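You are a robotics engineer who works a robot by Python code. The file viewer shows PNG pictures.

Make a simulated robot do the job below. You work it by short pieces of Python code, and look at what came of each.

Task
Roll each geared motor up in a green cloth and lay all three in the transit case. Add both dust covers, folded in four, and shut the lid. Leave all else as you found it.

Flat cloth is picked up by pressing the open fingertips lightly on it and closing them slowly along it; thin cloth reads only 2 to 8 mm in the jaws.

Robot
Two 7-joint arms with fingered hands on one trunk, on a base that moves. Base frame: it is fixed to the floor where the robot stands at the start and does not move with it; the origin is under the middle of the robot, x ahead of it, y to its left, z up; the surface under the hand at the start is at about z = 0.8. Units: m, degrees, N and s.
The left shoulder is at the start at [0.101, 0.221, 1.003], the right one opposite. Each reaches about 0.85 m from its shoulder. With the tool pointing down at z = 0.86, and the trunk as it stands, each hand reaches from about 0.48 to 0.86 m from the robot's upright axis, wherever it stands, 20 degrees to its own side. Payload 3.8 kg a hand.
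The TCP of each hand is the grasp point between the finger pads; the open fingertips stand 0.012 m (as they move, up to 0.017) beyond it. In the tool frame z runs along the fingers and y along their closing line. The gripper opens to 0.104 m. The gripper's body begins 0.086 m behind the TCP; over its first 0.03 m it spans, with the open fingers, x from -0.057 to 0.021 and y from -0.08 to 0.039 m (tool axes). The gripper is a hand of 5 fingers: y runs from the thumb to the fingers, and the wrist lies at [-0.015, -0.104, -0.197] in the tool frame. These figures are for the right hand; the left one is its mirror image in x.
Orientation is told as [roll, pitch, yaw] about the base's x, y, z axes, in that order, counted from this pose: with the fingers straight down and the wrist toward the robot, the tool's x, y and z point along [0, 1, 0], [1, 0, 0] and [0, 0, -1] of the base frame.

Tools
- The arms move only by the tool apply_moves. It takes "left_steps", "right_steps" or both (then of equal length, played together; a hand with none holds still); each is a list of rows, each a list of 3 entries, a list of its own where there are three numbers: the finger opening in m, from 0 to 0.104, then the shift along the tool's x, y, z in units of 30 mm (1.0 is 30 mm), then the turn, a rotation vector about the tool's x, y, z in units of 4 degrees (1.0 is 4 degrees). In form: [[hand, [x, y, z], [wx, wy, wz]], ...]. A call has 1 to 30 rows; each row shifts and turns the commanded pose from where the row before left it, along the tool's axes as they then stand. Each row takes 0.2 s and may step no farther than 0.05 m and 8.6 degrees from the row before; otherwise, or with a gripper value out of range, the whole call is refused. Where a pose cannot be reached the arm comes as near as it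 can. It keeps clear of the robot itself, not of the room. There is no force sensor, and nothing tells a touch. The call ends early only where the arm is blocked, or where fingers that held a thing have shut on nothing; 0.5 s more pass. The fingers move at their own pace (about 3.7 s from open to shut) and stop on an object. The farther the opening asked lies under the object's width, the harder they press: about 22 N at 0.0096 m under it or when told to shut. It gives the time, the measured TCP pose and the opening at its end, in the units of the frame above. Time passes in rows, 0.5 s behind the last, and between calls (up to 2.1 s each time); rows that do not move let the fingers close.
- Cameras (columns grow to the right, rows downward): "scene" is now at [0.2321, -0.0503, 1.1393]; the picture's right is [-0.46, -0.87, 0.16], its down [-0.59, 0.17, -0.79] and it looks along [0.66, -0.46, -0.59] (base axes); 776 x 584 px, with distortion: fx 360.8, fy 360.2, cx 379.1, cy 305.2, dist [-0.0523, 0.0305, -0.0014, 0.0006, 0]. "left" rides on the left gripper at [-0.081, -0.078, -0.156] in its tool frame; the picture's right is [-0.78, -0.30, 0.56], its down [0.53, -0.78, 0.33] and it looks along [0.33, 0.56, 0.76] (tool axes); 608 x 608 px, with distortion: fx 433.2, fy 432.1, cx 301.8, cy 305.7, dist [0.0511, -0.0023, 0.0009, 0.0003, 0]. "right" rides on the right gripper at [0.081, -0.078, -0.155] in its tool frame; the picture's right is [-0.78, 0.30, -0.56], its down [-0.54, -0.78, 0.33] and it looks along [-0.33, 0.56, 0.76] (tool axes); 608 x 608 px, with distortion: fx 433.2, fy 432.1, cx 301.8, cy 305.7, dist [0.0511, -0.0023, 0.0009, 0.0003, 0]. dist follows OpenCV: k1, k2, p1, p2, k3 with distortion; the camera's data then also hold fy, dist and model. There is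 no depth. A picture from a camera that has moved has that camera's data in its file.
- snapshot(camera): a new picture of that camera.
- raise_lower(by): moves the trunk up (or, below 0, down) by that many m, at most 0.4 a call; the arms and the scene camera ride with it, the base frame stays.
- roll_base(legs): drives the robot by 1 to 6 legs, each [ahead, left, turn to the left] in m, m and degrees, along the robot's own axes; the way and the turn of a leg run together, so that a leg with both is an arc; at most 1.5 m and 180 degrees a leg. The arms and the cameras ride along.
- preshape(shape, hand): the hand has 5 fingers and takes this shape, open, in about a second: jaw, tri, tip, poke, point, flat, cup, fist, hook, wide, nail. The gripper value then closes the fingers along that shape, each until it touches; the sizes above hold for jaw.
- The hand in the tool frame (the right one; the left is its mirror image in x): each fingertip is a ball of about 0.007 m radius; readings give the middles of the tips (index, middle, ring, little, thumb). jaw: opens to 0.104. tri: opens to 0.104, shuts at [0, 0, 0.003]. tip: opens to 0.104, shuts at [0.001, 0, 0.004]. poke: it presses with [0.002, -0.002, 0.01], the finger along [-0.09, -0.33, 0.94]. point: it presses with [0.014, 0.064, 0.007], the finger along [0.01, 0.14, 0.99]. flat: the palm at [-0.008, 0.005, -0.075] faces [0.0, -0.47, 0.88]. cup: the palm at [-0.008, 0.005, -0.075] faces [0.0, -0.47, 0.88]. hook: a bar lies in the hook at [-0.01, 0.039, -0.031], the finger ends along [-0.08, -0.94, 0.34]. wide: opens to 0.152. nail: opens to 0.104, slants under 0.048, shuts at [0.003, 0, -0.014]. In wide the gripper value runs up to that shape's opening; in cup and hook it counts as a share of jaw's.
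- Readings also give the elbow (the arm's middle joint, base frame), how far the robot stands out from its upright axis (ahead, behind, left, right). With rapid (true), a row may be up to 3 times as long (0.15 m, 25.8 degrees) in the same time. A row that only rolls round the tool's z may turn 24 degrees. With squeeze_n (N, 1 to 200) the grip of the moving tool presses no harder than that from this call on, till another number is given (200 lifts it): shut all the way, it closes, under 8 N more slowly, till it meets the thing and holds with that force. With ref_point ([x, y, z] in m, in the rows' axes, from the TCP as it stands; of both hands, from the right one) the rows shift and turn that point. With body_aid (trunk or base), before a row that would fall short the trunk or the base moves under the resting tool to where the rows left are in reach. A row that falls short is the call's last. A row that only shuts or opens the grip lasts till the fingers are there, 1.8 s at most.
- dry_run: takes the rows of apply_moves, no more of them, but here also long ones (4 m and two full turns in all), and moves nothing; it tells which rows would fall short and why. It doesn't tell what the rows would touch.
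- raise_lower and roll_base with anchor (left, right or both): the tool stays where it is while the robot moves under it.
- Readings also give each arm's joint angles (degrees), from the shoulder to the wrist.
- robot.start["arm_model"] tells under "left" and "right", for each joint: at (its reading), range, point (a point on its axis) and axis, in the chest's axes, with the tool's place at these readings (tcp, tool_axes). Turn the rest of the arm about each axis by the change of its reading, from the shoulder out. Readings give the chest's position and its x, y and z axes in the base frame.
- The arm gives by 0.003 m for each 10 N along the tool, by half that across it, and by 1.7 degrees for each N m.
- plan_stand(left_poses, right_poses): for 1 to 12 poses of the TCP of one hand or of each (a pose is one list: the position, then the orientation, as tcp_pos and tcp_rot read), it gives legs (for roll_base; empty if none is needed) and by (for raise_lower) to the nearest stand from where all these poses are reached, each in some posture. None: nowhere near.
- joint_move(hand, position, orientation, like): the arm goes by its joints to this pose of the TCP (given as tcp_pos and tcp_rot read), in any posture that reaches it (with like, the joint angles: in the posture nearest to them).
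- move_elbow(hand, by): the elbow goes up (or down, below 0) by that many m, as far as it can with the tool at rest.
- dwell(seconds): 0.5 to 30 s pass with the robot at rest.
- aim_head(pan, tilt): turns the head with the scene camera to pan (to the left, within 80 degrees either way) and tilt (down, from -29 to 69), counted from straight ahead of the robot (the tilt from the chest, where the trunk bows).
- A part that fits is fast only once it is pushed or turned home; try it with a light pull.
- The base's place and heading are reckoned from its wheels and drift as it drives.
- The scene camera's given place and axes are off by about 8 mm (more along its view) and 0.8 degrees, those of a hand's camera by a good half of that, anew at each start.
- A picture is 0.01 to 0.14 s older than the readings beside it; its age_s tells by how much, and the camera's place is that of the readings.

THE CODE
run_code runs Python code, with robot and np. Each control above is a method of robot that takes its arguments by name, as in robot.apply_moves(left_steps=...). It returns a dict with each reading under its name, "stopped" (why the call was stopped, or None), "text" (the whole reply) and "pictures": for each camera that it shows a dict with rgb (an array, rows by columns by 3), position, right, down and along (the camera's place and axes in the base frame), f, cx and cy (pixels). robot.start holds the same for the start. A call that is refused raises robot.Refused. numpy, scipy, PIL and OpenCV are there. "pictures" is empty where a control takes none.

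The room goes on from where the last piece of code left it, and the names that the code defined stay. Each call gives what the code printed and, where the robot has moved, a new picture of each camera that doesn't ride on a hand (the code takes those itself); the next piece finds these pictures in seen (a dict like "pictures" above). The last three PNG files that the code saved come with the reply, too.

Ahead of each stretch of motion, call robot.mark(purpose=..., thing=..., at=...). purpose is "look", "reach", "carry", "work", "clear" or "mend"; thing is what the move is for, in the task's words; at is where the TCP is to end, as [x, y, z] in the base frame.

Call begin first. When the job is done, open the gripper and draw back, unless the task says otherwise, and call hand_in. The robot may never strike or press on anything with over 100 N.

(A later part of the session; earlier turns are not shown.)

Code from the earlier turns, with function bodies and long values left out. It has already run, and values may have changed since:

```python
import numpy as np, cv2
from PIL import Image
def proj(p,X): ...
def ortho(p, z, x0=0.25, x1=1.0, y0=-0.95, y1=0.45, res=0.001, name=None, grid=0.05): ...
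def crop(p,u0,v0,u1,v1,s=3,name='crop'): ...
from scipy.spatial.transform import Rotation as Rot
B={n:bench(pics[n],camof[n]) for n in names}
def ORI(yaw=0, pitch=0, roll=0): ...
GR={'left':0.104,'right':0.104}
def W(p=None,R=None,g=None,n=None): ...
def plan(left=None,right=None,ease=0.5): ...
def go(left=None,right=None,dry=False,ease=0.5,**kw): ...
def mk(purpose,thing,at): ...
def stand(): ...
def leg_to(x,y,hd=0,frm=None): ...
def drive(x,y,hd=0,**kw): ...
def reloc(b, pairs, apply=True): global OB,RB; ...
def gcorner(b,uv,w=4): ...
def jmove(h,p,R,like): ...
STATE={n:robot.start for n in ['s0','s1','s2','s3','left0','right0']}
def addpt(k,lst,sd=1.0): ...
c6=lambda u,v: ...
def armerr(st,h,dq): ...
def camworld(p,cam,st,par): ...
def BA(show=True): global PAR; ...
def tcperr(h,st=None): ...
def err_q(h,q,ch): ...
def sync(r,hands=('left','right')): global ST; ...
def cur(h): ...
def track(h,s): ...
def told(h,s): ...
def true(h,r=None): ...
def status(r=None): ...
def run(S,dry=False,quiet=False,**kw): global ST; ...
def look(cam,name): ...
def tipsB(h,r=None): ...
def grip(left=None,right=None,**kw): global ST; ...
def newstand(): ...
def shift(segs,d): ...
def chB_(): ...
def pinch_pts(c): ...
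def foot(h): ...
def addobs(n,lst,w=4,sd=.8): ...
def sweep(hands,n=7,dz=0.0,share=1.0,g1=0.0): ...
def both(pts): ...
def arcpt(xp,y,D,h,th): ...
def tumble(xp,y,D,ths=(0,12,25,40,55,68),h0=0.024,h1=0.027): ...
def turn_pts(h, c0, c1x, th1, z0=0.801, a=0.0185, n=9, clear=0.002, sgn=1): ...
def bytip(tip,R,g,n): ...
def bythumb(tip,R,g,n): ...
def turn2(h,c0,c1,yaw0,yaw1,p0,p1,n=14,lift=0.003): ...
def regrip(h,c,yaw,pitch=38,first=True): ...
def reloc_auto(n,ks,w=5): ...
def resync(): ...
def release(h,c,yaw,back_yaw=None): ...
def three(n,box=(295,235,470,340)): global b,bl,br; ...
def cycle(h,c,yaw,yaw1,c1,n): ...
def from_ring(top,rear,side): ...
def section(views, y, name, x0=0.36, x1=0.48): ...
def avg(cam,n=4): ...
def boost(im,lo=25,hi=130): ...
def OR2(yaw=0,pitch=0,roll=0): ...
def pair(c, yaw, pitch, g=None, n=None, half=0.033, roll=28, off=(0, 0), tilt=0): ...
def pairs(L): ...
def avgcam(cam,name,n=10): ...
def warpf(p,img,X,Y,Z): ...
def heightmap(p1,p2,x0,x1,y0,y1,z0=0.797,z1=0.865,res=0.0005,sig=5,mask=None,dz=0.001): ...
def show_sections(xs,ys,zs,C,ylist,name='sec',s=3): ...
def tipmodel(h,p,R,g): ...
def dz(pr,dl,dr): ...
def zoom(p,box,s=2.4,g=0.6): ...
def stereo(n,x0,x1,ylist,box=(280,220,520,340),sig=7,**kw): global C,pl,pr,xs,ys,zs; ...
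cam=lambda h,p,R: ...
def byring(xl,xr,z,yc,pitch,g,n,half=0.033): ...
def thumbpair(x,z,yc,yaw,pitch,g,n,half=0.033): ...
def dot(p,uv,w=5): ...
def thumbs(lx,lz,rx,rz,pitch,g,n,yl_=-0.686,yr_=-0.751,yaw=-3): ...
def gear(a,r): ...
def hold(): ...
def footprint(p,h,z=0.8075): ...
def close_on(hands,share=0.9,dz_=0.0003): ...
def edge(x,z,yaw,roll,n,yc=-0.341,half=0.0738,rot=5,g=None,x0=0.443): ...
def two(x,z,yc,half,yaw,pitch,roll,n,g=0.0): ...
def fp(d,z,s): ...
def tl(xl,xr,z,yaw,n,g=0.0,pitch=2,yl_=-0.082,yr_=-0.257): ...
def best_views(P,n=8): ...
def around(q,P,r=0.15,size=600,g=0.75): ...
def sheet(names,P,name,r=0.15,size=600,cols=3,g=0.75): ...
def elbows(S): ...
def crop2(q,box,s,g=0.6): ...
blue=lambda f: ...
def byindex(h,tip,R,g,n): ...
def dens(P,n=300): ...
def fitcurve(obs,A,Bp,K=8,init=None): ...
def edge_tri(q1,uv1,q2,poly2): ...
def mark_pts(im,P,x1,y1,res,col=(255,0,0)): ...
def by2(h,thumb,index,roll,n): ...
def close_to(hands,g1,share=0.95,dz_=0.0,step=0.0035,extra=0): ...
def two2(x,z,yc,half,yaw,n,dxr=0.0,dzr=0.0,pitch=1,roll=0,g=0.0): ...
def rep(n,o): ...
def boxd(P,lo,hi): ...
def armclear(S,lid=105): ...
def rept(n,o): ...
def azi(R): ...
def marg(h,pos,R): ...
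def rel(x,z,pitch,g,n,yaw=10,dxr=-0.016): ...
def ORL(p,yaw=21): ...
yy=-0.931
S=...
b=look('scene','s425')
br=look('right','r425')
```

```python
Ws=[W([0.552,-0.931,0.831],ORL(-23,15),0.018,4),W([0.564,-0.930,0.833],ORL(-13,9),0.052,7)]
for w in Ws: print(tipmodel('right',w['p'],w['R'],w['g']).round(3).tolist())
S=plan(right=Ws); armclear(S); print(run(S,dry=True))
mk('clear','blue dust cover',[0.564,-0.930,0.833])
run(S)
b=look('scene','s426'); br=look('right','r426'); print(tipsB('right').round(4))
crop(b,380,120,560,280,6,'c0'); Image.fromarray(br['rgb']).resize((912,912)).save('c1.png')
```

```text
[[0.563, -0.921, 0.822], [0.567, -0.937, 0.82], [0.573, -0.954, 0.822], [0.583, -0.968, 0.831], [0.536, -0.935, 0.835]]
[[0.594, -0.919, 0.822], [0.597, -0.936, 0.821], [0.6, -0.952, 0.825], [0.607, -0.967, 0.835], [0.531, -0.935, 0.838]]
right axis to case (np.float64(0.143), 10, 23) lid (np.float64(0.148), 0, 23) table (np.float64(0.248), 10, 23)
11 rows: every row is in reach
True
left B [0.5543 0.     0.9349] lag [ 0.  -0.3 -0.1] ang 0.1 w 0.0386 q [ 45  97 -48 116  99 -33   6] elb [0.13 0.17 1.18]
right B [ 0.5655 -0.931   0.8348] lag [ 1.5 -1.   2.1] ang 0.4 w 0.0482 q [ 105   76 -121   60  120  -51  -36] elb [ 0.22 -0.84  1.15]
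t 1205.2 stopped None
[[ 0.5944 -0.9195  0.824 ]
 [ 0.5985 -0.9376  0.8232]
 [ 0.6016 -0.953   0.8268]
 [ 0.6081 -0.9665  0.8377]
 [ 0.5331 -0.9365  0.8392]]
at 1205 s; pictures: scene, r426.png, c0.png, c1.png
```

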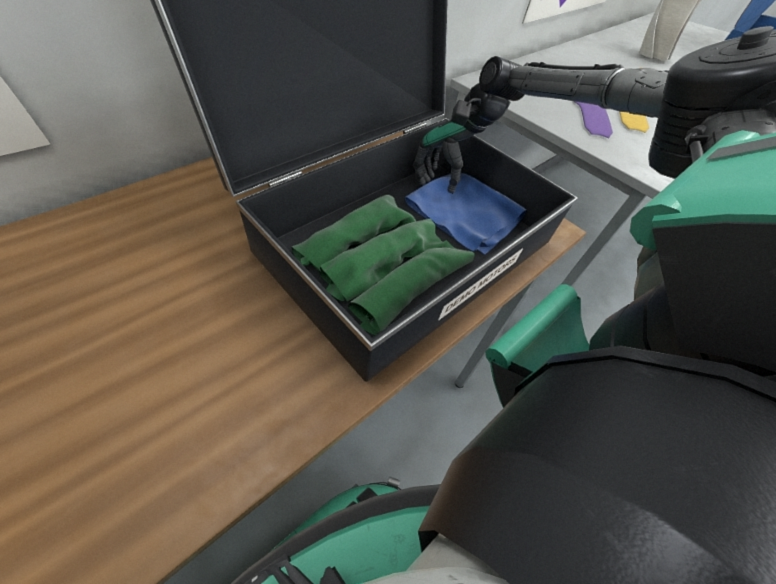

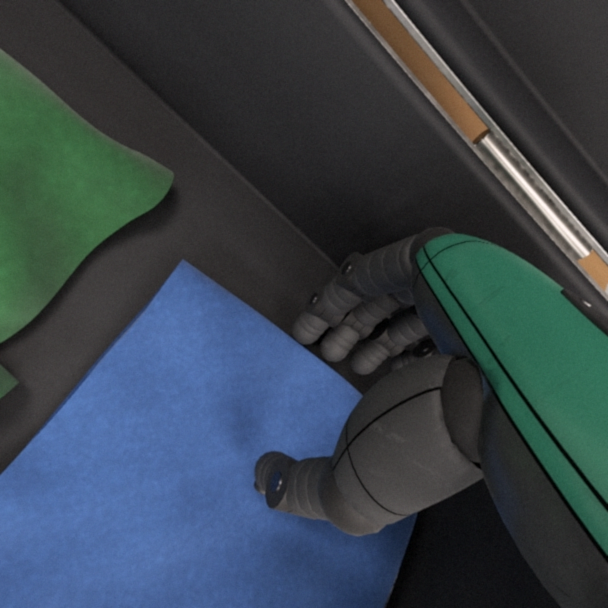

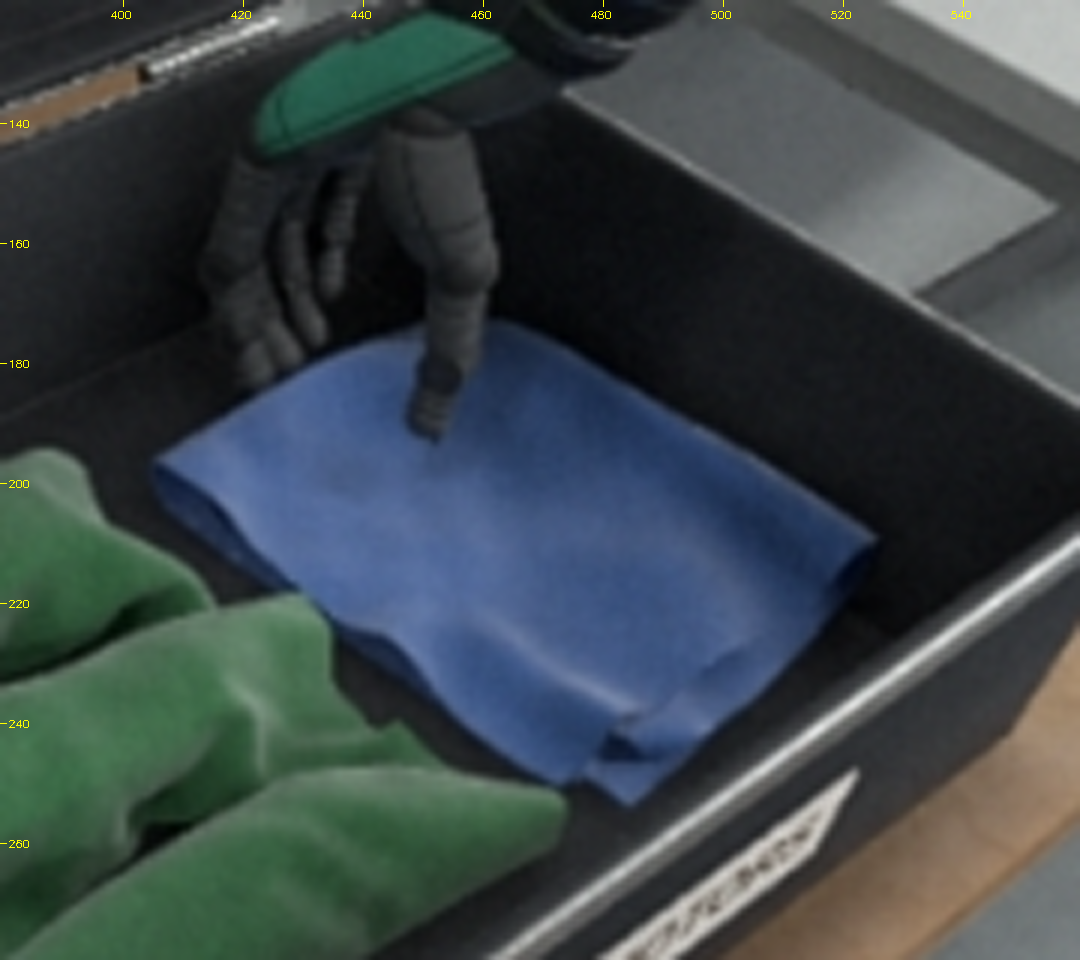

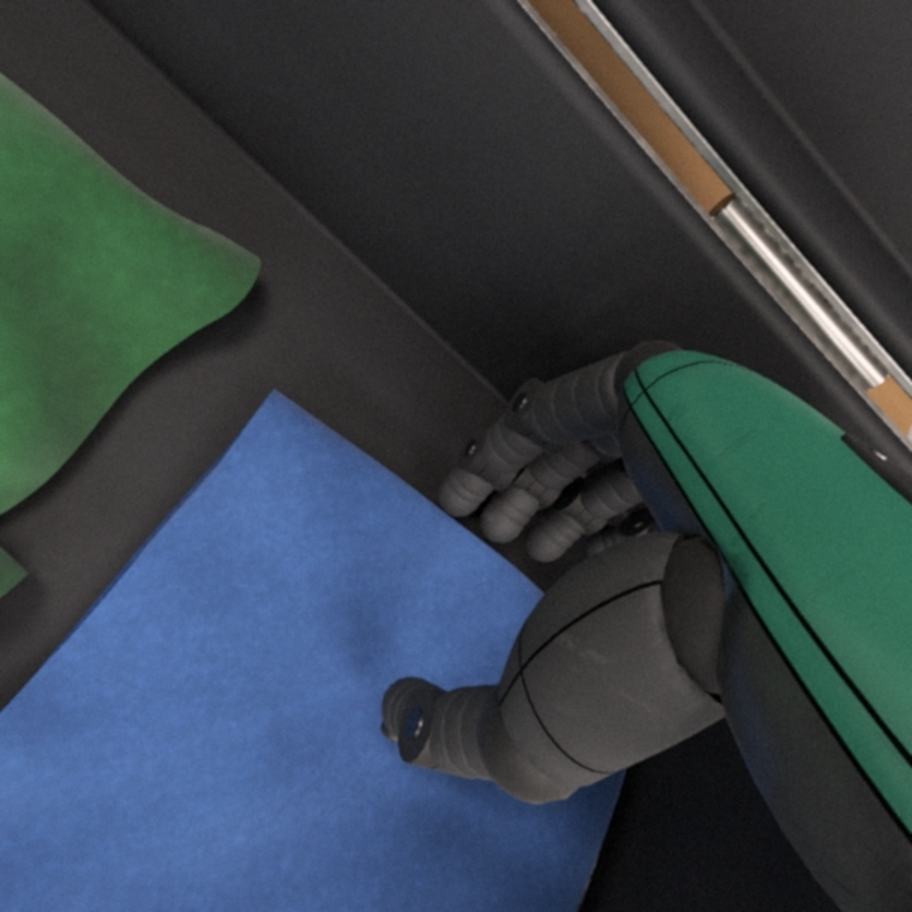

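```python
bl=look('left','l427')
ims=[]
for k in ['l6','l22','l239','left0','l427']:
    q=B[k]; u=proj(q,np.array([0.78,0.23,0.81])); print(k,q['position'].round(3),u.round())
    ims.append(ortho(q,0.808,0.62,0.96,0.02,0.42,0.0007))
Image.fromarray(np.vstack([np.hstack(ims[:3]),np.hstack(ims[3:]+[ims[0]*0])])).save('c0.png')
Image.fromarray(np.hstack([B['l22']['rgb'],B['l239']['rgb'],bl['rgb']])).save('c1.png')
```

```text
l6 [0.637 0.185 1.045] [434. 432.]
l22 [0.388 0.165 0.963] [117. 267.]
l239 [0.336 0.237 0.967] [165. 134.]
left0 [0.443 0.066 1.119] [278. 202.]
l427 [ 0.455 -0.021  1.085] [ 62. 416.]
at 1205 s; pictures: l427.png, c0.png, c1.png
```

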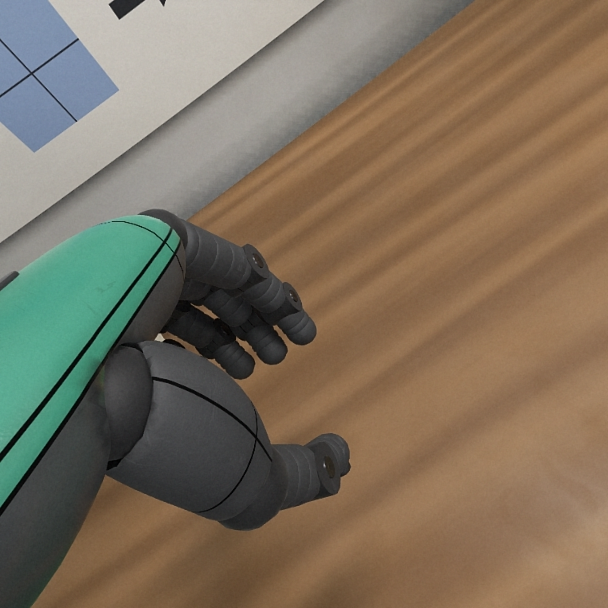

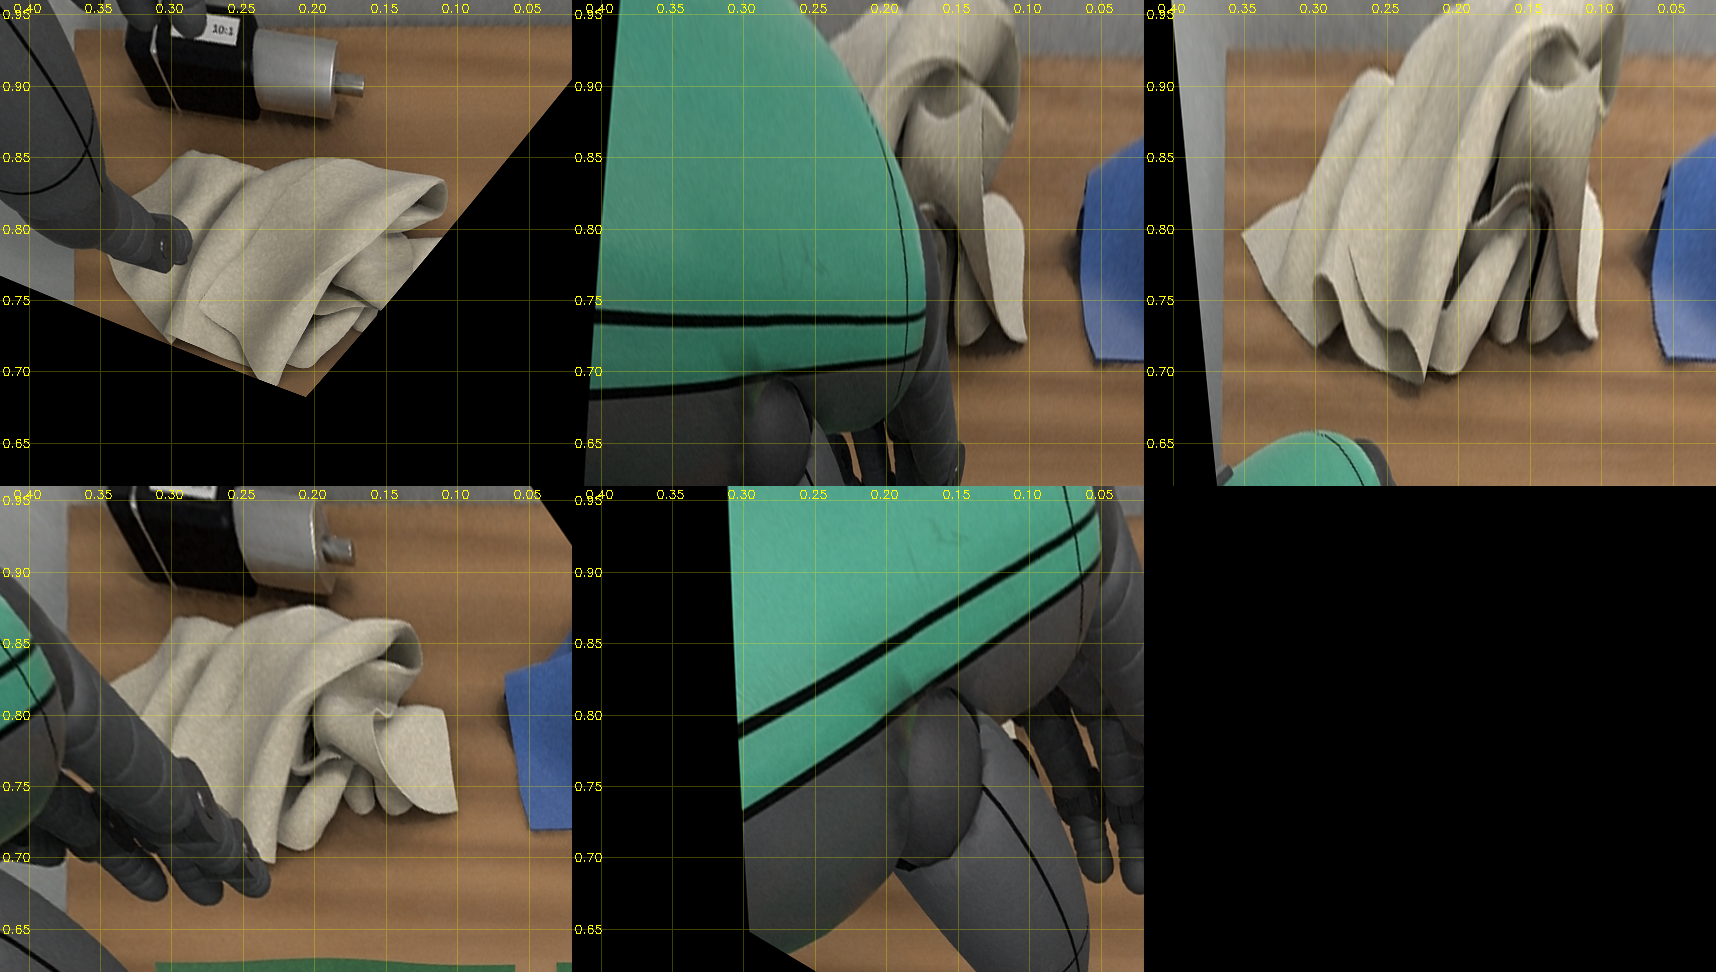

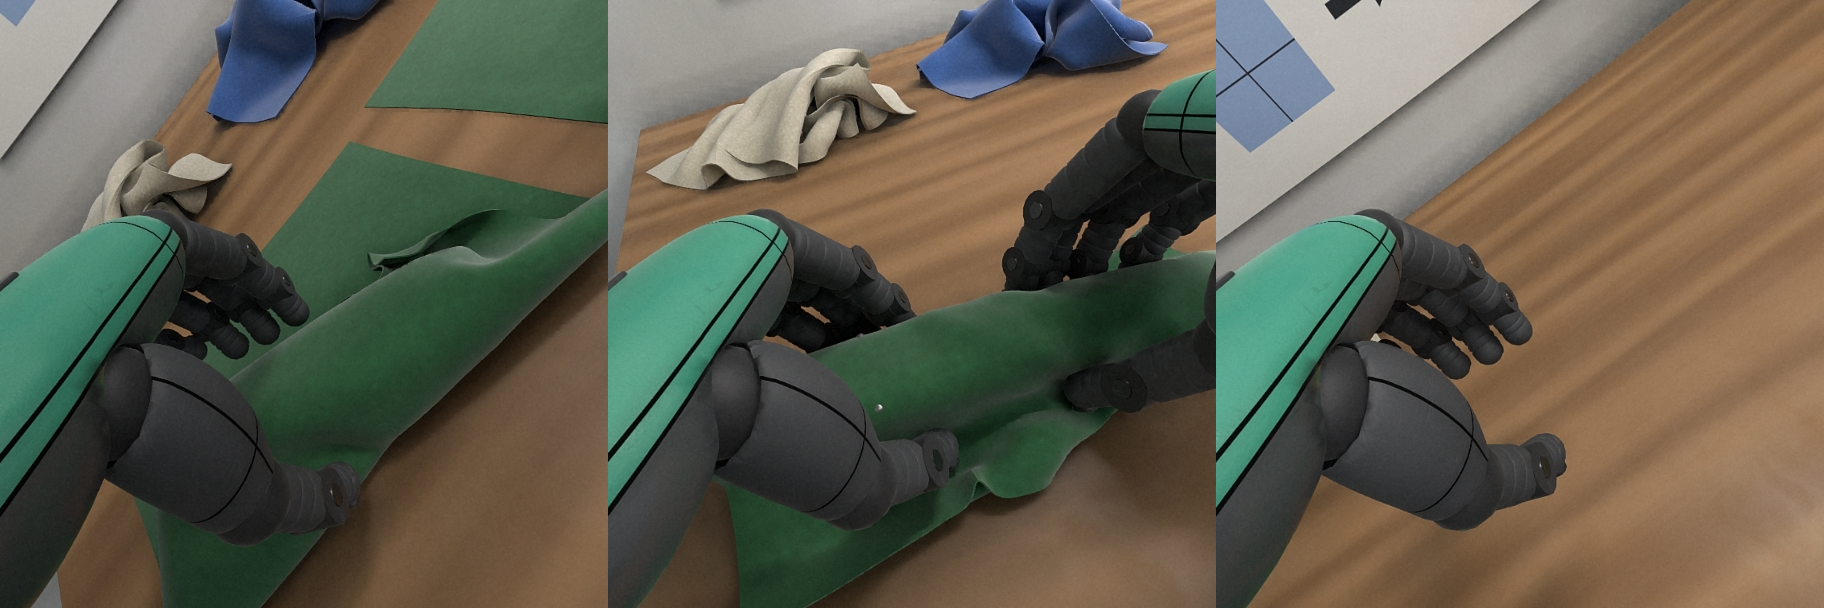

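```python
import re
def rpy(R):
    R0_=np.array([[0,1,0],[1,0,0],[0,0,-1.]]).T
    e=Rot.from_matrix(R@R0_.T).as_euler('ZXY',degrees=True); return np.array([e[0],-e[2],e[1]]).round().astype(int)
rows=[]
last=None
for k in STATE:
    m=re.match(r'^[lrs](\d+)$',k)
    if not m: continue
    n=int(m.group(1))
    if n<240 or n==last: continue
    last=n; st=STATE[k]
    try:
        s=''
        for h in ('left','right'):
            p,R=true(h,st); s+=f" {h[0]} {p.round(3).tolist()} {rpy(R).tolist()} w{st[h+'_width']:.4f}"
        print(n,int(st['time_s']),s)
    except Exception as e: print(k,e)
```

```text
[66, 1, 0] w0.0053
344 865  l [0.672, -0.038, 0.938] [-68, 1, 0] w0.0003 r [0.666, -0.282, 0.925] [68, 1, 0] w0.0046
345 869  l [0.495, -0.038, 0.822] [-78, 1, 0] w0.0003 r [0.514, -0.283, 0.822] [78, 1, 0] w0.0043
346 873  l [0.487, -0.014, 0.813] [-86, 2, 0] w0.0548 r [0.504, -0.309, 0.814] [86, 1, 0] w0.0535
347 876  l [0.52, 0.111, 0.96] [-66, 1, 0] w0.0518 r [0.55, -0.18, 0.869] [90, 1, 0] w0.0620
348 880  l [0.52, 0.111, 0.96] [-66, 1, 0] w0.0518 r [0.553, -0.177, 0.814] [94, 1, 0] w0.0356
349 883  l [0.52, 0.11, 0.96] [-66, 1, 0] w0.0518 r [0.553, -0.178, 0.813] [94, 0, 0] w0.0597
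350 885  l [0.52, 0.11, 0.96] [-66, 1, 0] w0.0518 r [0.553, -0.176, 0.813] [94, 0, 0] w0.0297
351 889  l [0.52, 0.11, 0.96] [-66, 1, 0] w0.0518 r [0.554, -0.177, 0.813] [94, 0, 0] w0.0092
352 891  l [0.52, 0.11, 0.959] [-66, 1, 0] w0.0518 r [0.552, -0.178, 0.919] [92, 1, 0] w0.0073
353 895  l [0.521, 0.11, 0.959] [-66, 1, 0] w0.0518 r [0.564, -0.31, 1.125] [42, 3, 0] w0.0073
354 901  l [0.521, -0.177, 0.959] [-66, 1, 0] w0.0518 r [0.564, -0.598, 1.124] [42, 3, 0] w0.0073
356 908  l [0.521, -0.177, 0.959] [-66, 1, 0] w0.0518 r [0.394, -0.932, 1.0] [0, -4, 0] w0.0073
357 914  l [0.521, -0.177, 0.959] [-66, 1, 0] w0.0518 r [0.545, -0.93, 0.834] [0, -35, 0] w0.0069
358 918  l [0.52, -0.177, 0.96] [-66, 1, 0] w0.0518 r [0.5, -0.905, 0.965] [5, -10, 0] w0.0498
360 922  l [0.521, -0.177, 0.959] [-66, 1, 0] w0.0518 r [0.566, -0.932, 0.824] [0, -4, 0] w0.0495
361 926  l [0.521, -0.177, 0.959] [-66, 1, 0] w0.0518 r [0.545, -0.932, 0.825] [0, -6, 0] w0.0069
362 929  l [0.521, -0.177, 0.959] [-66, 1, 0] w0.0518 r [0.536, -0.931, 0.944] [0, -14, 0] w0.0053
363 936  l [0.521, -0.177, 0.959] [-66, 1, 0] w0.0518 r [0.547, -0.93, 0.833] [0, -35, 0] w0.0046
364 939  l [0.521, -0.177, 0.959] [-66, 1, 0] w0.0518 r [0.57, -0.925, 1.02] [0, 2, 0] w0.0040
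365 950  l [0.549, -0.199, 1.0] [0, -1, -62] w0.0413 r [0.551, -0.41, 1.14] [42, 2, 0] w0.0017
366 950  l [0.549, -0.199, 1.0] [0, -1, -62] w0.0413 r [0.551, -0.41, 1.14] [42, 2, 0] w0.0017
367 954  l [0.525, -0.325, 1.017] [1, 0, -64] w0.0254 r [0.551, -0.41, 1.14] [42, 2, 0] w0.0017
368 958  l [0.526, -0.357, 1.013] [1, 0, -64] w0.0033 r [0.551, -0.41, 1.14] [42, 2, 0] w0.0017
369 958  l [0.526, -0.357, 1.013] [1, 0, -64] w0.0033 r [0.551, -0.41, 1.14] [42, 2, 0] w0.0017
370 963  l [0.529, -0.231, 1.329] [0, 0, -35] w0.0017 r [0.53, -0.421, 1.121] [12, 0, 40] w0.0284
371 963  l [0.529, -0.231, 1.329] [0, 0, -35] w0.0017 r [0.53, -0.421, 1.121] [12, 0, 40] w0.0284
372 971  l [0.529, -0.201, 1.31] [-85, 20, 5] w0.0017 r [0.54, -0.36, 1.02] [25, 0, 60] w0.0284
373 971  l [0.529, -0.201, 1.31] [-85, 20, 5] w0.0017 r [0.54, -0.36, 1.02] [25, 0, 60] w0.0284
374 971  l [0.529, -0.201, 1.31] [-85, 20, 5] w0.0017 r [0.54, -0.36, 1.02] [25, 0, 60] w0.0284
375 984  l [0.53, -0.201, 1.31] [-84, 20, 5] w0.0017 r [0.467, -0.27, 1.021] [-9, 1, 65] w0.0261
376 987  l [0.53, -0.201, 1.309] [-84, 20, 5] w0.0017 r [0.474, -0.227, 1.0] [-9, 1, 65] w0.0224
377 990  l [0.53, -0.201, 1.31] [-84, 20, 5] w0.0017 r [0.476, -0.224, 1.002] [-9, 1, 65] w0.0043
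378 995  l [0.51, -0.109, 1.135] [-5, 0, 0] w0.0013 r [0.51, -0.413, 1.136] [5, 0, 0] w0.0036
379 1001  l [0.736, -0.099, 0.948] [-5, 2, 0] w0.0013 r [0.737, -0.422, 0.953] [5, 2, 0] w0.0033
380 1005  l [0.564, -0.1, 0.818] [-10, 20, 0] w0.0017 r [0.565, -0.425, 0.819] [10, 20, 0] w0.0030
381 1010  l [0.508, -0.096, 0.862] [-14, 4, 0] w0.0330 r [0.51, -0.431, 0.863] [14, 4, 0] w0.0333
382 1013  l [0.589, 0.049, 0.96] [5, 12, 0] w0.0386 r [0.611, -0.269, 0.832] [88, 0, 0] w0.0617
383 1018  l [0.589, 0.05, 0.96] [5, 12, 0] w0.0386 r [0.612, -0.267, 0.813] [88, 0, 0] w0.0327
384 1021  l [0.589, 0.05, 0.96] [5, 12, 0] w0.0386 r [0.612, -0.268, 0.813] [88, 0, 0] w0.0106
385 1026  l [0.589, 0.05, 0.96] [5, 12, 0] w0.0386 r [0.56, -0.341, 1.071] [45, 0, 0] w0.0059
386 1026  l [0.589, 0.05, 0.96] [5, 12, 0] w0.0386 r [0.56, -0.341, 1.071] [45, 0, 0] w0.0059
387 1035  l [0.589, 0.05, 0.96] [5, 12, 0] w0.0386 r [0.431, -0.94, 1.002] [22, 0, 0] w0.0059
388 1039  l [0.589, 0.05, 0.96] [5, 12, 0] w0.0386 r [0.376, -0.915, 0.995] [2, 0, 0] w0.0059
389 1041  l [0.589, 0.05, 0.96] [5, 12, 0] w0.0386 r [0.363, -0.86, 1.009] [4, 0, 0] w0.0059
390 1044  l [0.589, 0.05, 0.96] [5, 12, 0] w0.0386 r [0.43, -0.934, 1.002] [45, 0, 0] w0.0059
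391 1051  l [0.545, -0.27, 1.01] [-1, 1, -64] w0.0248 r [0.555, -0.42, 1.149] [28, 0, 0] w0.0059
392 1051  l [0.545, -0.27, 1.01] [-1, 1, -64] w0.0248 r [0.555, -0.42, 1.149] [28, 0, 0] w0.0059
393 1057  l [0.533, -0.36, 0.992] [1, -1, -64] w0.0017 r [0.555, -0.42, 1.149] [28, 0, 0] w0.0059
394 1065  l [0.56, -0.2, 1.31] [-85, 20, 5] w0.0013 r [0.552, -0.36, 1.02] [20, 1, 60] w0.0271
395 1065  l [0.56, -0.2, 1.31] [-85, 20, 5] w0.0013 r [0.552, -0.36, 1.02] [20, 1, 60] w0.0271
396 1076  l [0.55, -0.21, 1.321] [-108, 25, 16] w0.0013 r [0.622, -0.311, 1.005] [42, 1, 62] w0.0257
397 1081  l [0.551, -0.21, 1.32] [-108, 25, 16] w0.0013 r [0.594, -0.219, 0.978] [32, 0, 62] w0.0195
398 1084  l [0.55, -0.21, 1.32] [-108, 25, 16] w0.0013 r [0.589, -0.212, 0.977] [32, 0, 62] w0.0033
399 1090  l [0.545, -0.1, 1.16] [-15, 3, 0] w0.0010 r [0.55, -0.4, 1.16] [8, 0, 8] w0.0026
400 1095  l [0.55, -0.191, 1.02] [-15, 0, -60] w0.0271 r [0.56, -0.371, 1.32] [50, 14, 0] w0.0026
401 1105  l [0.605, -0.134, 1.0] [32, 0, -64] w0.0304 r [0.661, -0.29, 1.311] [-98, -30, 34] w0.0026
402 1105  l [0.605, -0.134, 1.0] [32, 0, -64] w0.0304 r [0.661, -0.29, 1.311] [-98, -30, 34] w0.0026
403 1105  l [0.605, -0.134, 1.0] [32, 0, -64] w0.0304 r [0.661, -0.29, 1.311] [-98, -30, 34] w0.0026
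404 1116  l [0.62, -0.21, 1.019] [-55, 0, -45] w0.0297 r [0.52, -0.37, 1.309] [105, 25, -38] w0.0023
405 1116  l [0.62, -0.21, 1.019] [-55, 0, -45] w0.0297 r [0.52, -0.37, 1.309] [105, 25, -38] w0.0023
406 1120  l [0.584, -0.303, 1.014] [-70, 1, -56] w0.0300 r [0.52, -0.37, 1.309] [105, 25, -38] w0.0023
407 1123  l [0.547, -0.315, 0.984] [-72, 0, -62] w0.0188 r [0.52, -0.37, 1.309] [105, 25, -38] w0.0023
408 1127  l [0.54, -0.311, 0.972] [-72, 0, -62] w0.0340 r [0.52, -0.37, 1.309] [105, 25, -38] w0.0023
409 1131  l [0.533, -0.307, 0.981] [-72, 0, -62] w0.0040 r [0.52, -0.37, 1.309] [105, 25, -38] w0.0023
410 1136  l [0.51, -0.096, 1.14] [-5, 0, 0] w0.0020 r [0.511, -0.424, 1.14] [4, 0, 0] w0.0023
411 1142  l [0.729, -0.093, 0.941] [-5, 2, 0] w0.0020 r [0.731, -0.428, 0.949] [5, 2, 0] w0.0023
412 1146  l [0.592, -0.088, 0.819] [-10, 22, 0] w0.0020 r [0.582, -0.422, 0.819] [9, 22, 0] w0.0023
413 1150  l [0.524, -0.084, 0.863] [-14, 4, 0] w0.0323 r [0.51, -0.425, 0.863] [14, 4, 0] w0.0343
414 1154  l [0.554, 0.001, 0.935] [-15, 8, -12] w0.0386 r [0.616, -0.249, 0.813] [86, 1, 0] w0.0832
415 1159  l [0.554, 0.0, 0.935] [-15, 8, -12] w0.0386 r [0.616, -0.249, 0.814] [86, 0, 0] w0.0399
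416 1162  l [0.554, 0.0, 0.935] [-15, 8, -12] w0.0386 r [0.617, -0.249, 0.813] [86, -1, 0] w0.0185
417 1166  l [0.554, 0.0, 0.935] [-15, 8, -12] w0.0386 r [0.617, -0.248, 0.813] [86, 0, 0] w0.0591
418 1169  l [0.554, 0.0, 0.935] [-15, 8, -12] w0.0386 r [0.617, -0.248, 0.813] [86, 0, 0] w0.0251
419 1172  l [0.554, 0.0, 0.935] [-15, 8, -12] w0.0386 r [0.617, -0.248, 0.814] [86, 0, 0] w0.0092
420 1174  l [0.554, 0.0, 0.935] [-15, 8, -12] w0.0386 r [0.617, -0.247, 0.887] [85, 0, 0] w0.0066
421 1180  l [0.554, 0.0, 0.935] [-15, 8, -12] w0.0386 r [0.556, -0.4, 1.092] [42, 1, 0] w0.0063
422 1191  l [0.554, 0.0, 0.935] [-15, 8, -12] w0.0386 r [0.403, -0.934, 0.993] [21, 0, 0] w0.0063
423 1196  l [0.555, -0.0, 0.935] [-15, 8, -12] w0.0386 r [0.481, -0.933, 0.929] [18, -22, 7] w0.0063
424 1198  l [0.554, 0.0, 0.935] [-15, 8, -12] w0.0386 r [0.549, -0.932, 0.831] [15, -25, 7] w0.0063
425 1198  l [0.554, 0.0, 0.935] [-15, 8, -12] w0.0386 r [0.549, -0.932, 0.831] [15, -25, 7] w0.0063
426 1205  l [0.554, 0.0, 0.935] [-15, 8, -12] w0.0386 r [0.565, -0.931, 0.835] [9, -13, 2] w0.0482
427 1205  l [0.554, 0.0, 0.935] [-15, 8, -12] w0.0386 r [0.565, -0.931, 0.835] [9, -13, 2] w0.0482
at 1205 s; pictures: none, as the robot has not moved
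```

```python
last=None
for k in STATE:
    m=re.match(r'^[lrs](\d+)$',k)
    if not m: continue
    n=int(m.group(1))
    if n<295 or n>344 or n==last: continue
    last=n; st=STATE[k]; s=''
    for h in ('left','right'):
        p,R=true(h,st); s+=f" {h[0]} {p.round(3).tolist()} {rpy(R).tolist()} w{st[h+'_width']:.4f}"
    print(n,int(st['time_s']),s)
```

```text
295 687  l [0.436, -0.147, 0.876] [7, 0, 0] w0.0634 r [0.435, -0.303, 0.957] [4, 7, 28] w0.0677
296 694  l [0.437, -0.145, 0.831] [1, -57, 0] w0.0251 r [0.435, -0.303, 0.957] [4, 7, 28] w0.0677
297 700  l [0.439, -0.146, 0.876] [4, 0, 0] w0.0647 r [0.435, -0.303, 0.957] [4, 7, 28] w0.0677
298 708  l [0.43, -0.152, 0.837] [0, -57, 0] w0.0215 r [0.435, -0.303, 0.957] [4, 7, 28] w0.0677
299 712  l [0.415, -0.15, 0.877] [0, 2, 0] w0.0637 r [0.435, -0.302, 0.957] [4, 7, 28] w0.0677
301 716  l [0.41, -0.151, 0.826] [0, 10, 0] w0.0254 r [0.435, -0.303, 0.957] [4, 7, 28] w0.0677
302 719  l [0.429, -0.152, 0.833] [0, -59, 0] w0.0257 r [0.435, -0.303, 0.956] [4, 7, 28] w0.0677
303 723  l [0.436, -0.129, 0.887] [-8, 16, -27] w0.0660 r [0.437, -0.193, 0.885] [6, 14, 27] w0.0670
304 729  l [0.414, -0.692, 0.959] [-8, -10, -4] w0.0601 r [0.421, -0.846, 0.975] [-2, -4, 28] w0.0594
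305 732  l [0.398, -0.694, 0.833] [-3, -22, 0] w0.0422 r [0.421, -0.844, 0.975] [-2, -4, 28] w0.0594
306 739  l [0.403, -0.694, 0.843] [-1, -59, 0] w0.0340 r [0.422, -0.844, 0.975] [-2, -4, 28] w0.0594
307 743  l [0.425, -0.686, 0.959] [-5, -8, -8] w0.0607 r [0.421, -0.844, 0.975] [-2, -4, 28] w0.0594
308 747  l [0.421, -0.277, 0.958] [-5, -8, -8] w0.0607 r [0.417, -0.436, 0.975] [-2, -4, 28] w0.0594
309 749  l [0.443, -0.129, 0.885] [-4, 14, -27] w0.0663 r [0.445, -0.194, 0.885] [9, 14, 27] w0.0660
310 755  l [0.441, -0.129, 0.819] [-4, 14, -27] w0.0350 r [0.444, -0.196, 0.817] [9, 14, 27] w0.0314
311 762  l [0.505, -0.392, 1.0] [-5, 11, -27] w0.0304 r [0.505, -0.458, 0.999] [5, 11, 28] w0.0257
312 771  l [0.509, -0.682, 1.0] [-5, 11, -28] w0.0300 r [0.509, -0.748, 0.999] [5, 11, 28] w0.0257
313 777  l [0.496, -0.681, 0.834] [-2, 5, -28] w0.0304 r [0.497, -0.748, 0.83] [2, 5, 28] w0.0231
314 777  l [0.496, -0.681, 0.834] [-2, 5, -28] w0.0304 r [0.497, -0.748, 0.83] [2, 5, 28] w0.0231
315 783  l [0.494, -0.681, 0.956] [-2, 5, -28] w0.0551 r [0.494, -0.747, 0.954] [3, 5, 28] w0.0551
317 786  l [0.604, -0.156, 0.956] [-2, 5, -28] w0.0551 r [0.605, -0.222, 0.954] [3, 5, 28] w0.0551
318 786  l [0.604, -0.156, 0.956] [-2, 5, -28] w0.0551 r [0.605, -0.222, 0.954] [3, 5, 28] w0.0551
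319 790  l [0.705, 0.031, 0.883] [-72, 1, 0] w0.0389 r [0.666, -0.135, 0.884] [72, 1, 0] w0.0340
321 792  l [0.74, 0.017, 0.815] [-69, 1, 3] w0.0327 r [0.685, -0.105, 0.817] [99, 1, -2] w0.0304
322 793  l [0.749, 0.011, 0.812] [-67, 1, 3] w0.0307 r [0.681, -0.1, 0.814] [97, 1, -2] w0.0271
323 797  l [0.752, 0.005, 0.813] [-67, 1, 3] w0.0026 r [0.681, -0.094, 0.813] [97, 1, -2] w0.0000
324 804  l [0.752, 0.005, 0.814] [-67, 1, 3] w0.0000 r [0.676, -0.101, 0.815] [97, 2, -11] w0.0314
325 805  l [0.752, 0.005, 0.814] [-67, 1, 3] w0.0000 r [0.677, -0.098, 0.814] [99, 3, -9] w0.0271
326 808  l [0.752, 0.005, 0.814] [-67, 1, 3] w0.0000 r [0.676, -0.092, 0.814] [99, 4, -9] w0.0059
327 811  l [0.631, 0.023, 0.979] [-62, 1, 0] w0.0000 r [0.631, -0.162, 0.979] [64, 1, 0] w0.0013
328 816  l [0.501, 0.04, 1.179] [-63, 1, 0] w0.0000 r [0.501, -0.24, 1.179] [63, 1, 0] w0.0000
329 816  l [0.501, 0.04, 1.179] [-63, 1, 0] w0.0000 r [0.501, -0.24, 1.179] [63, 1, 0] w0.0000
330 823  l [0.74, -0.022, 0.99] [-50, 4, 8] w0.0003 r [0.486, -0.14, 0.94] [30, -2, 0] w0.0403
332 826  l [0.74, -0.022, 0.99] [-50, 4, 8] w0.0003 r [0.595, 0.018, 0.846] [-14, 15, 0] w0.0389
333 829  l [0.68, -0.002, 0.982] [-53, 3, 6] w0.0003 r [0.528, 0.039, 0.818] [-12, 11, 0] w0.0386
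335 834  l [0.655, 0.004, 0.975] [-53, 3, 6] w0.0003 r [0.505, 0.058, 0.814] [7, 2, -15] w0.0733
336 837  l [0.655, 0.004, 0.975] [-53, 3, 6] w0.0003 r [0.485, 0.045, 0.814] [-11, 3, -3] w0.0347
337 841  l [0.655, 0.004, 0.975] [-53, 3, 6] w0.0003 r [0.494, 0.044, 0.813] [-10, 4, -3] w0.0000
338 845  l [0.655, 0.004, 0.975] [-53, 3, 6] w0.0003 r [0.484, 0.044, 0.813] [2, 2, -3] w0.0535
339 847  l [0.655, 0.004, 0.975] [-53, 3, 6] w0.0003 r [0.494, 0.044, 0.813] [2, 2, -3] w0.0347
340 850  l [0.655, 0.005, 0.975] [-53, 3, 6] w0.0003 r [0.504, 0.044, 0.813] [2, 2, -3] w0.0066
341 853  l [0.61, 0.035, 1.049] [-61, 1, 0] w0.0003 r [0.555, -0.16, 1.0] [52, 1, 0] w0.0056
342 857  l [0.499, 0.024, 1.175] [-66, 1, 0] w0.0003 r [0.499, -0.225, 1.174] [66, 1, 0] w0.0053
343 857  l [0.499, 0.024, 1.175] [-66, 1, 0] w0.0003 r [0.499, -0.225, 1.174] [66, 1, 0] w0.0053
344 865  l [0.672, -0.038, 0.938] [-68, 1, 0] w0.0003 r [0.666, -0.282, 0.925] [68, 1, 0] w0.0046
at 1205 s; pictures: none, as the robot has not moved
```

```python
def tile(names,cols=4,s=0.75):
    ims=[]
    for k in names:
        im=cv2.resize(B[k]['rgb'],None,fx=s,fy=s).copy(); cv2.putText(im,k,(10,20),0,0.6,(0,255,255),2); ims.append(im)
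    while len(ims)%cols: ims.append(ims[0]*0)
    return np.vstack([np.hstack(ims[i:i+cols]) for i in range(0,len(ims),cols)])
names=[k for k in ['l321','l322','l323','l327','r322','r323','r325','r326','r336','r337','r338','r339','r340','r341'] if k in B]
Image.fromarray(tile(names)).save('c0.png')
ch=chB_()
for P in ([0.74,0.10,0.813],[0.76,0.11,0.813]):
    for yaw in (-60,-30,0,30,60,90):
        print(P,yaw,[marg('left',P,ORI(yaw,p_,0)) for p_ in (0,10)])
```

```text
[0.74, 0.1, 0.813] -60 [-1, -1]
[0.74, 0.1, 0.813] -30 [19.0, 33.0]
[0.74, 0.1, 0.813] 0 [52.0, 62.0]
[0.74, 0.1, 0.813] 30 [57.0, 61.0]
[0.74, 0.1, 0.813] 60 [42.0, 39.0]
[0.74, 0.1, 0.813] 90 [-1, -1]
[0.76, 0.11, 0.813] -60 [-1, -1]
[0.76, 0.11, 0.813] -30 [-1, -1]
[0.76, 0.11, 0.813] 0 [39.0, 52.0]
[0.76, 0.11, 0.813] 30 [48.0, 60.0]
[0.76, 0.11, 0.813] 60 [36.0, 44.0]
[0.76, 0.11, 0.813] 90 [-1, -1]
at 1205 s; pictures: c0.png
```

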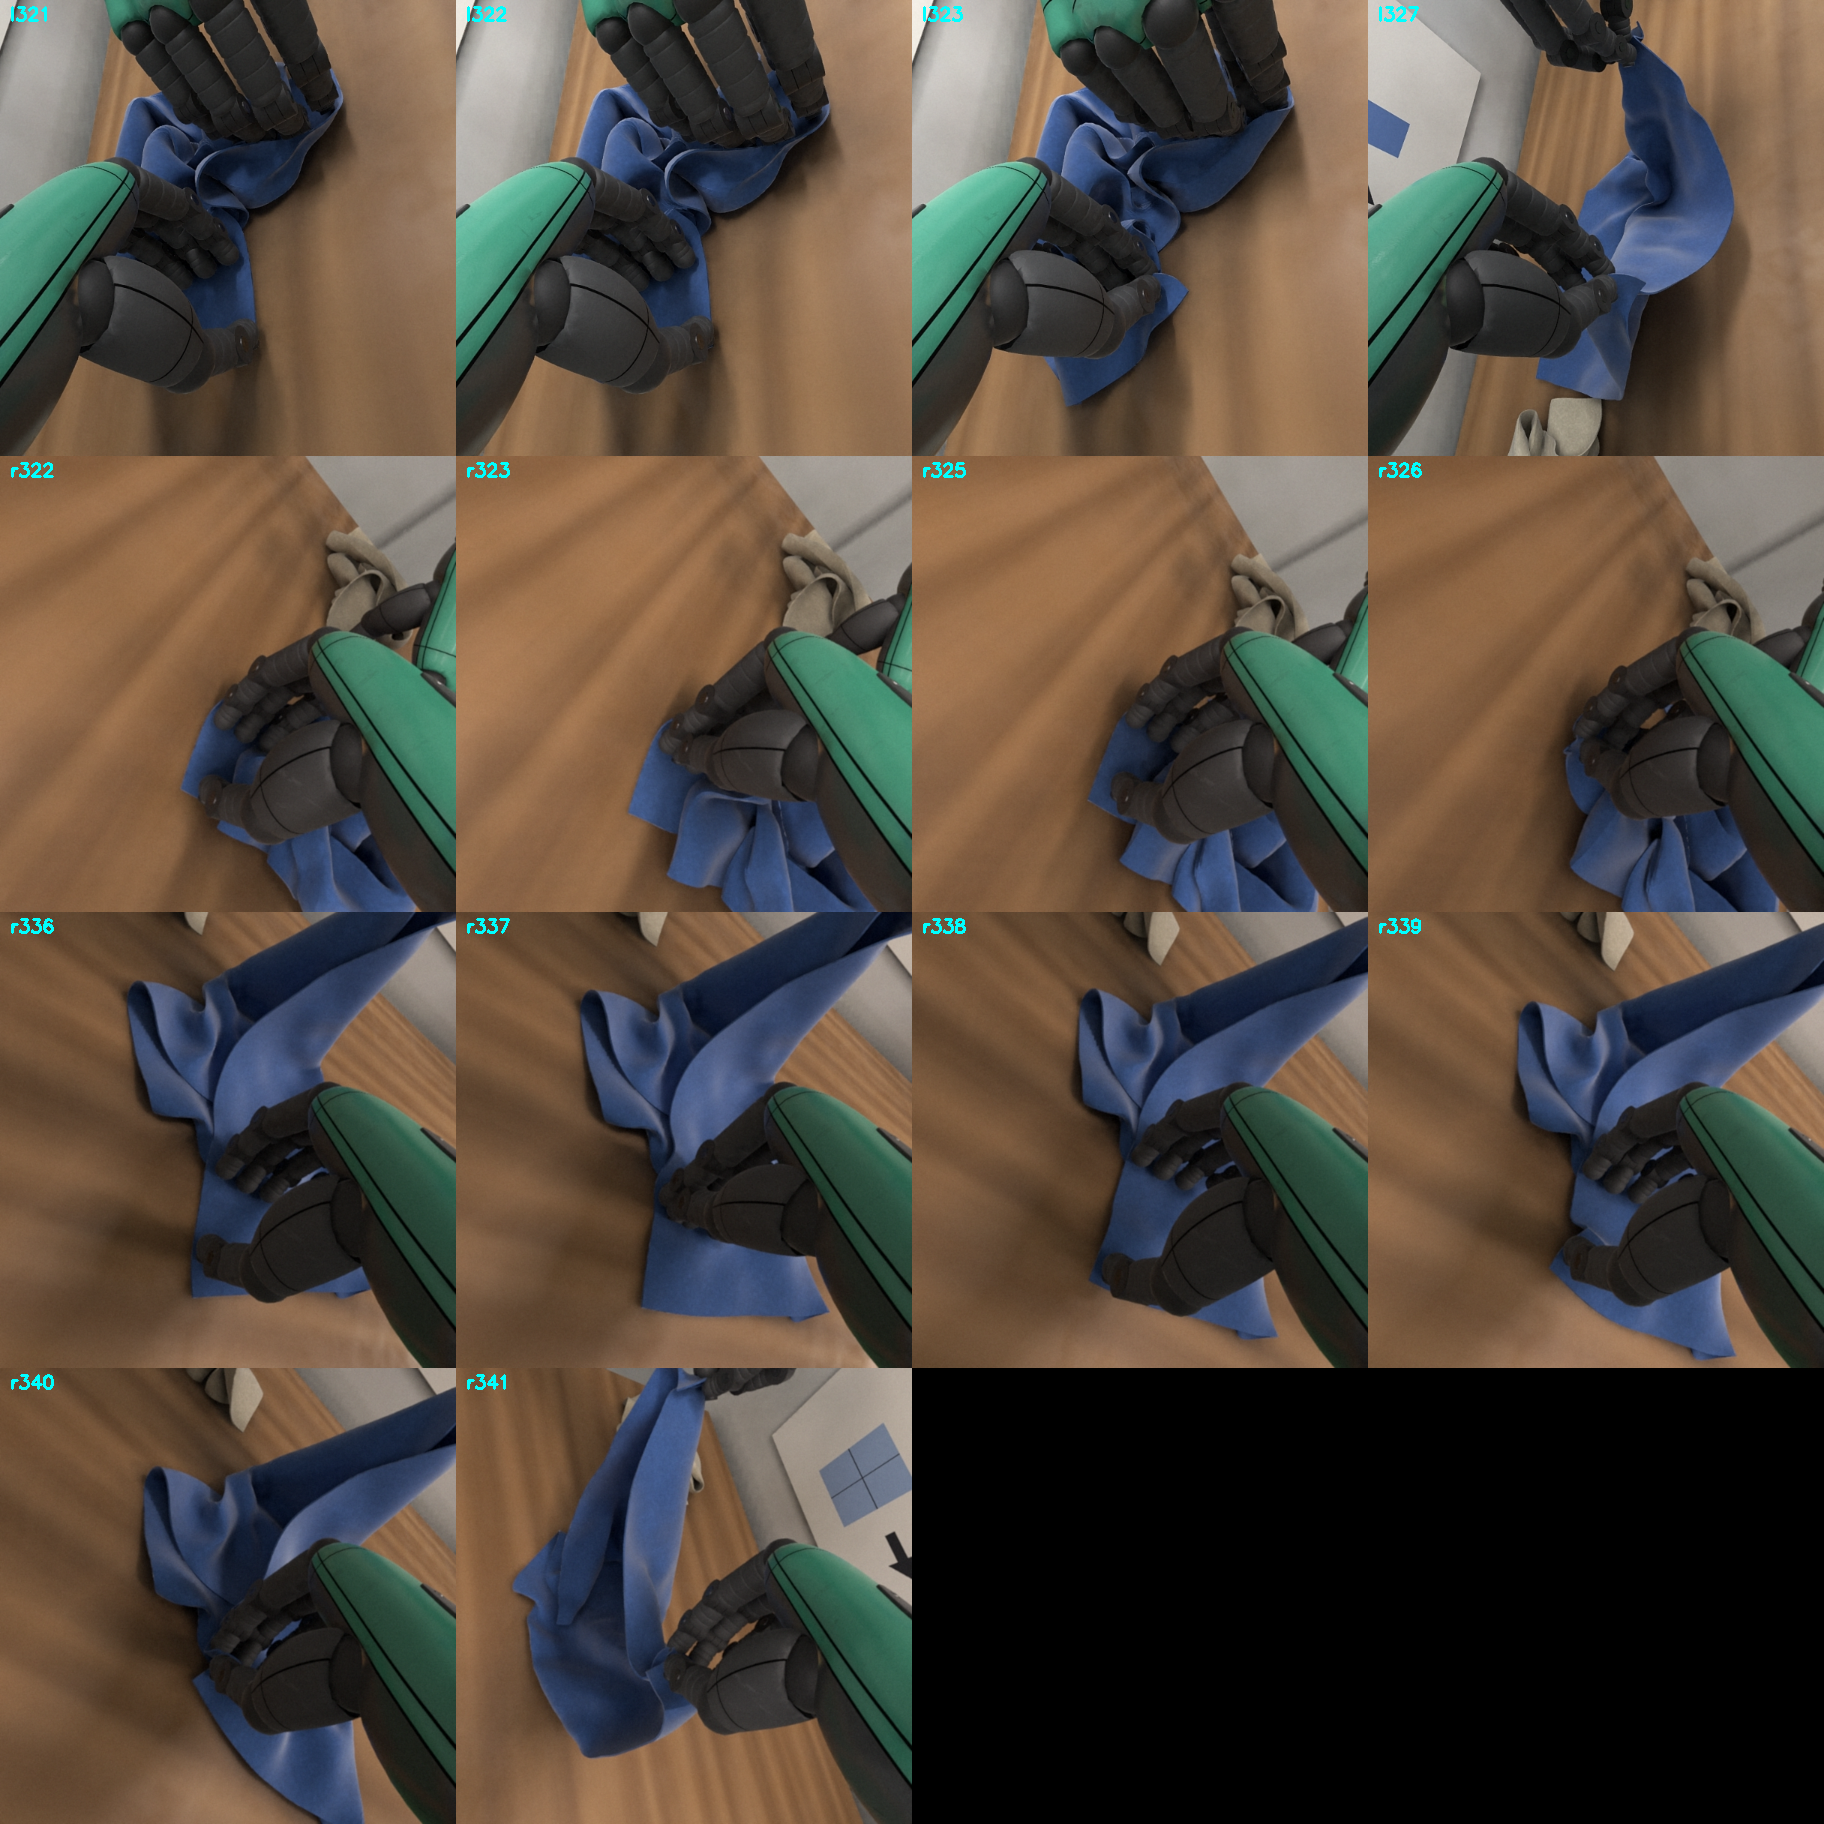

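```python
P0=np.array([0.75,0.115,0.81])
c=[]
for k,q in B.items():
    try:
        u=proj(q,P0); d=np.linalg.norm(q['position']-P0)
        H,Wd=q['rgb'].shape[:2]
        if (P0-q['position'])@q['along']>0 and 20<u[0]<Wd-20 and 20<u[1]<H-20:
            px=q['rgb'][int(u[1])-2:int(u[1])+3,int(u[0])-2:int(u[0])+3].reshape(-1,3).mean(0)
            if px[0]>90 and px[2]>0.68*px[0] and px[2]<0.95*px[0] and px[1]<px[0]: c.append((round(d,3),k,q['position'].round(2).tolist()))
    except Exception as e: pass
c.sort(); print(len(c)); print(c[:60])
```

```text
323
[(np.float64(0.261), 'l9', [0.59, 0.15, 1.02]), (np.float64(0.298), 'r332', [0.5, 0.12, 0.98]), (np.float64(0.341), 'r333', [0.44, 0.14, 0.96]), (np.float64(0.341), 'r334a', [0.44, 0.14, 0.96]), (np.float64(0.364), 'r340', [0.42, 0.13, 0.96]), (np.float64(0.367), 'r323', [0.6, -0.19, 0.96]), (np.float64(0.368), 'r335', [0.41, 0.16, 0.94]), (np.float64(0.372), 'r322', [0.6, -0.19, 0.96]), (np.float64(0.373), 'r339', [0.41, 0.13, 0.96]), (np.float64(0.377), 'l333', [0.56, 0.01, 1.12]), (np.float64(0.382), 'r338', [0.4, 0.13, 0.96]), (np.float64(0.383), 'l335', [0.53, 0.01, 1.11]), (np.float64(0.383), 'l336', [0.53, 0.01, 1.11]), (np.float64(0.383), 'l337', [0.53, 0.01, 1.11]), (np.float64(0.383), 'l338', [0.54, 0.01, 1.11]), (np.float64(0.383), 'l340', [0.53, 0.01, 1.11]), (np.float64(0.39), 'l327', [0.53, 0.05, 1.13]), (np.float64(0.396), 'l22', [0.39, 0.16, 0.96]), (np.float64(0.405), 'l411', [0.65, -0.16, 1.09]), (np.float64(0.406), 'l382', [0.5, -0.03, 1.09]), (np.float64(0.406), 'l385', [0.5, -0.03, 1.09]), (np.float64(0.407), 'l383', [0.5, -0.03, 1.09]), (np.float64(0.407), 'l384', [0.5, -0.03, 1.09]), (np.float64(0.407), 'l387', [0.5, -0.03, 1.09]), (np.float64(0.407), 'l388', [0.5, -0.03, 1.09]), (np.float64(0.407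), 'l389', [0.5, -0.03, 1.09]), (np.float64(0.407), 'l390', [0.5, -0.03, 1.09]), (np.float64(0.412), 'l379', [0.65, -0.17, 1.09]), (np.float64(0.416), 'l10', [0.37, 0.12, 0.97]), (np.float64(0.421), 'l23', [0.36, 0.12, 0.97]), (np.float64(0.421), 'r319', [0.56, -0.19, 1.04]), (np.float64(0.421), 'r320a', [0.56, -0.19, 1.04]), (np.float64(0.439), 'left0', [0.44, 0.07, 1.12]), (np.float64(0.443), 'l50', [0.34, 0.13, 0.96]), (np.float64(0.443), 'l51', [0.34, 0.13, 0.97]), (np.float64(0.456), 'l49', [0.37, 0.12, 1.06]), (np.float64(0.457), 'r7', [0.67, -0.31, 0.97]), (np.float64(0.458), 'l341', [0.51, 0.06, 1.2]), (np.float64(0.458), 'l44', [0.34, 0.1, 1.02]), (np.float64(0.459), 'l239', [0.34, 0.24, 0.97]), (np.float64(0.462), 'r239', [0.32, 0.16, 0.97]), (np.float64(0.482), 'r238', [0.33, 0.15, 1.04]), (np.float64(0.482), 'r238a', [0.33, 0.15, 1.04]), (np.float64(0.484), 'l27', [0.28, 0.1, 0.9]), (np.float64(0.485), 'l238', [0.33, 0.22, 1.03]), (np.float64(0.485), 'l238a', [0.33, 0.22, 1.03]), (np.float64(0.488), 'r37', [0.45, -0.22, 1.0]), (np.float64(0.49), 'r350', [0.48, -0.26, 0.97]), (np.float64(0.49), 'r351', [0.48, -0.26, 0.97]), (np.float64(0.492), 'r348', [0.48, -0.26, 0.97]), (np.float64(0.493), 'r240', [0.41, 0.06, 1.16]), (np.float64(0.493), 'r241', [0.41, 0.06, 1.16]), (np.float64(0.499), 'r237', [0.33, 0.14, 1.08]), (np.float64(0.499), 'r237a', [0.33, 0.14, 1.08]), (np.float64(0.504), 'r327', [0.52, -0.2, 1.13]), (np.float64(0.509), 'l235a', [0.36, -0.01, 1.12]), (np.float64(0.509), 'l237', [0.33, 0.22, 1.07]), (np.float64(0.509), 'l237a', [0.33, 0.22, 1.07]), (np.float64(0.511), 'l235', [0.36, -0.02, 1.12]), (np.float64(0.511), 'r416', [0.53, -0.32, 0.97])]
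at 1205 s; pictures: none, as the robot has not moved
```

```python
sheet(['l9','r332','r333','r340','l333','l335','l22','l411','l382','l27','r319','r350'],P0,'c0',r=0.09,size=480,cols=4,g=0.9)
```

```text
at 1205 s; pictures: c0.png
```

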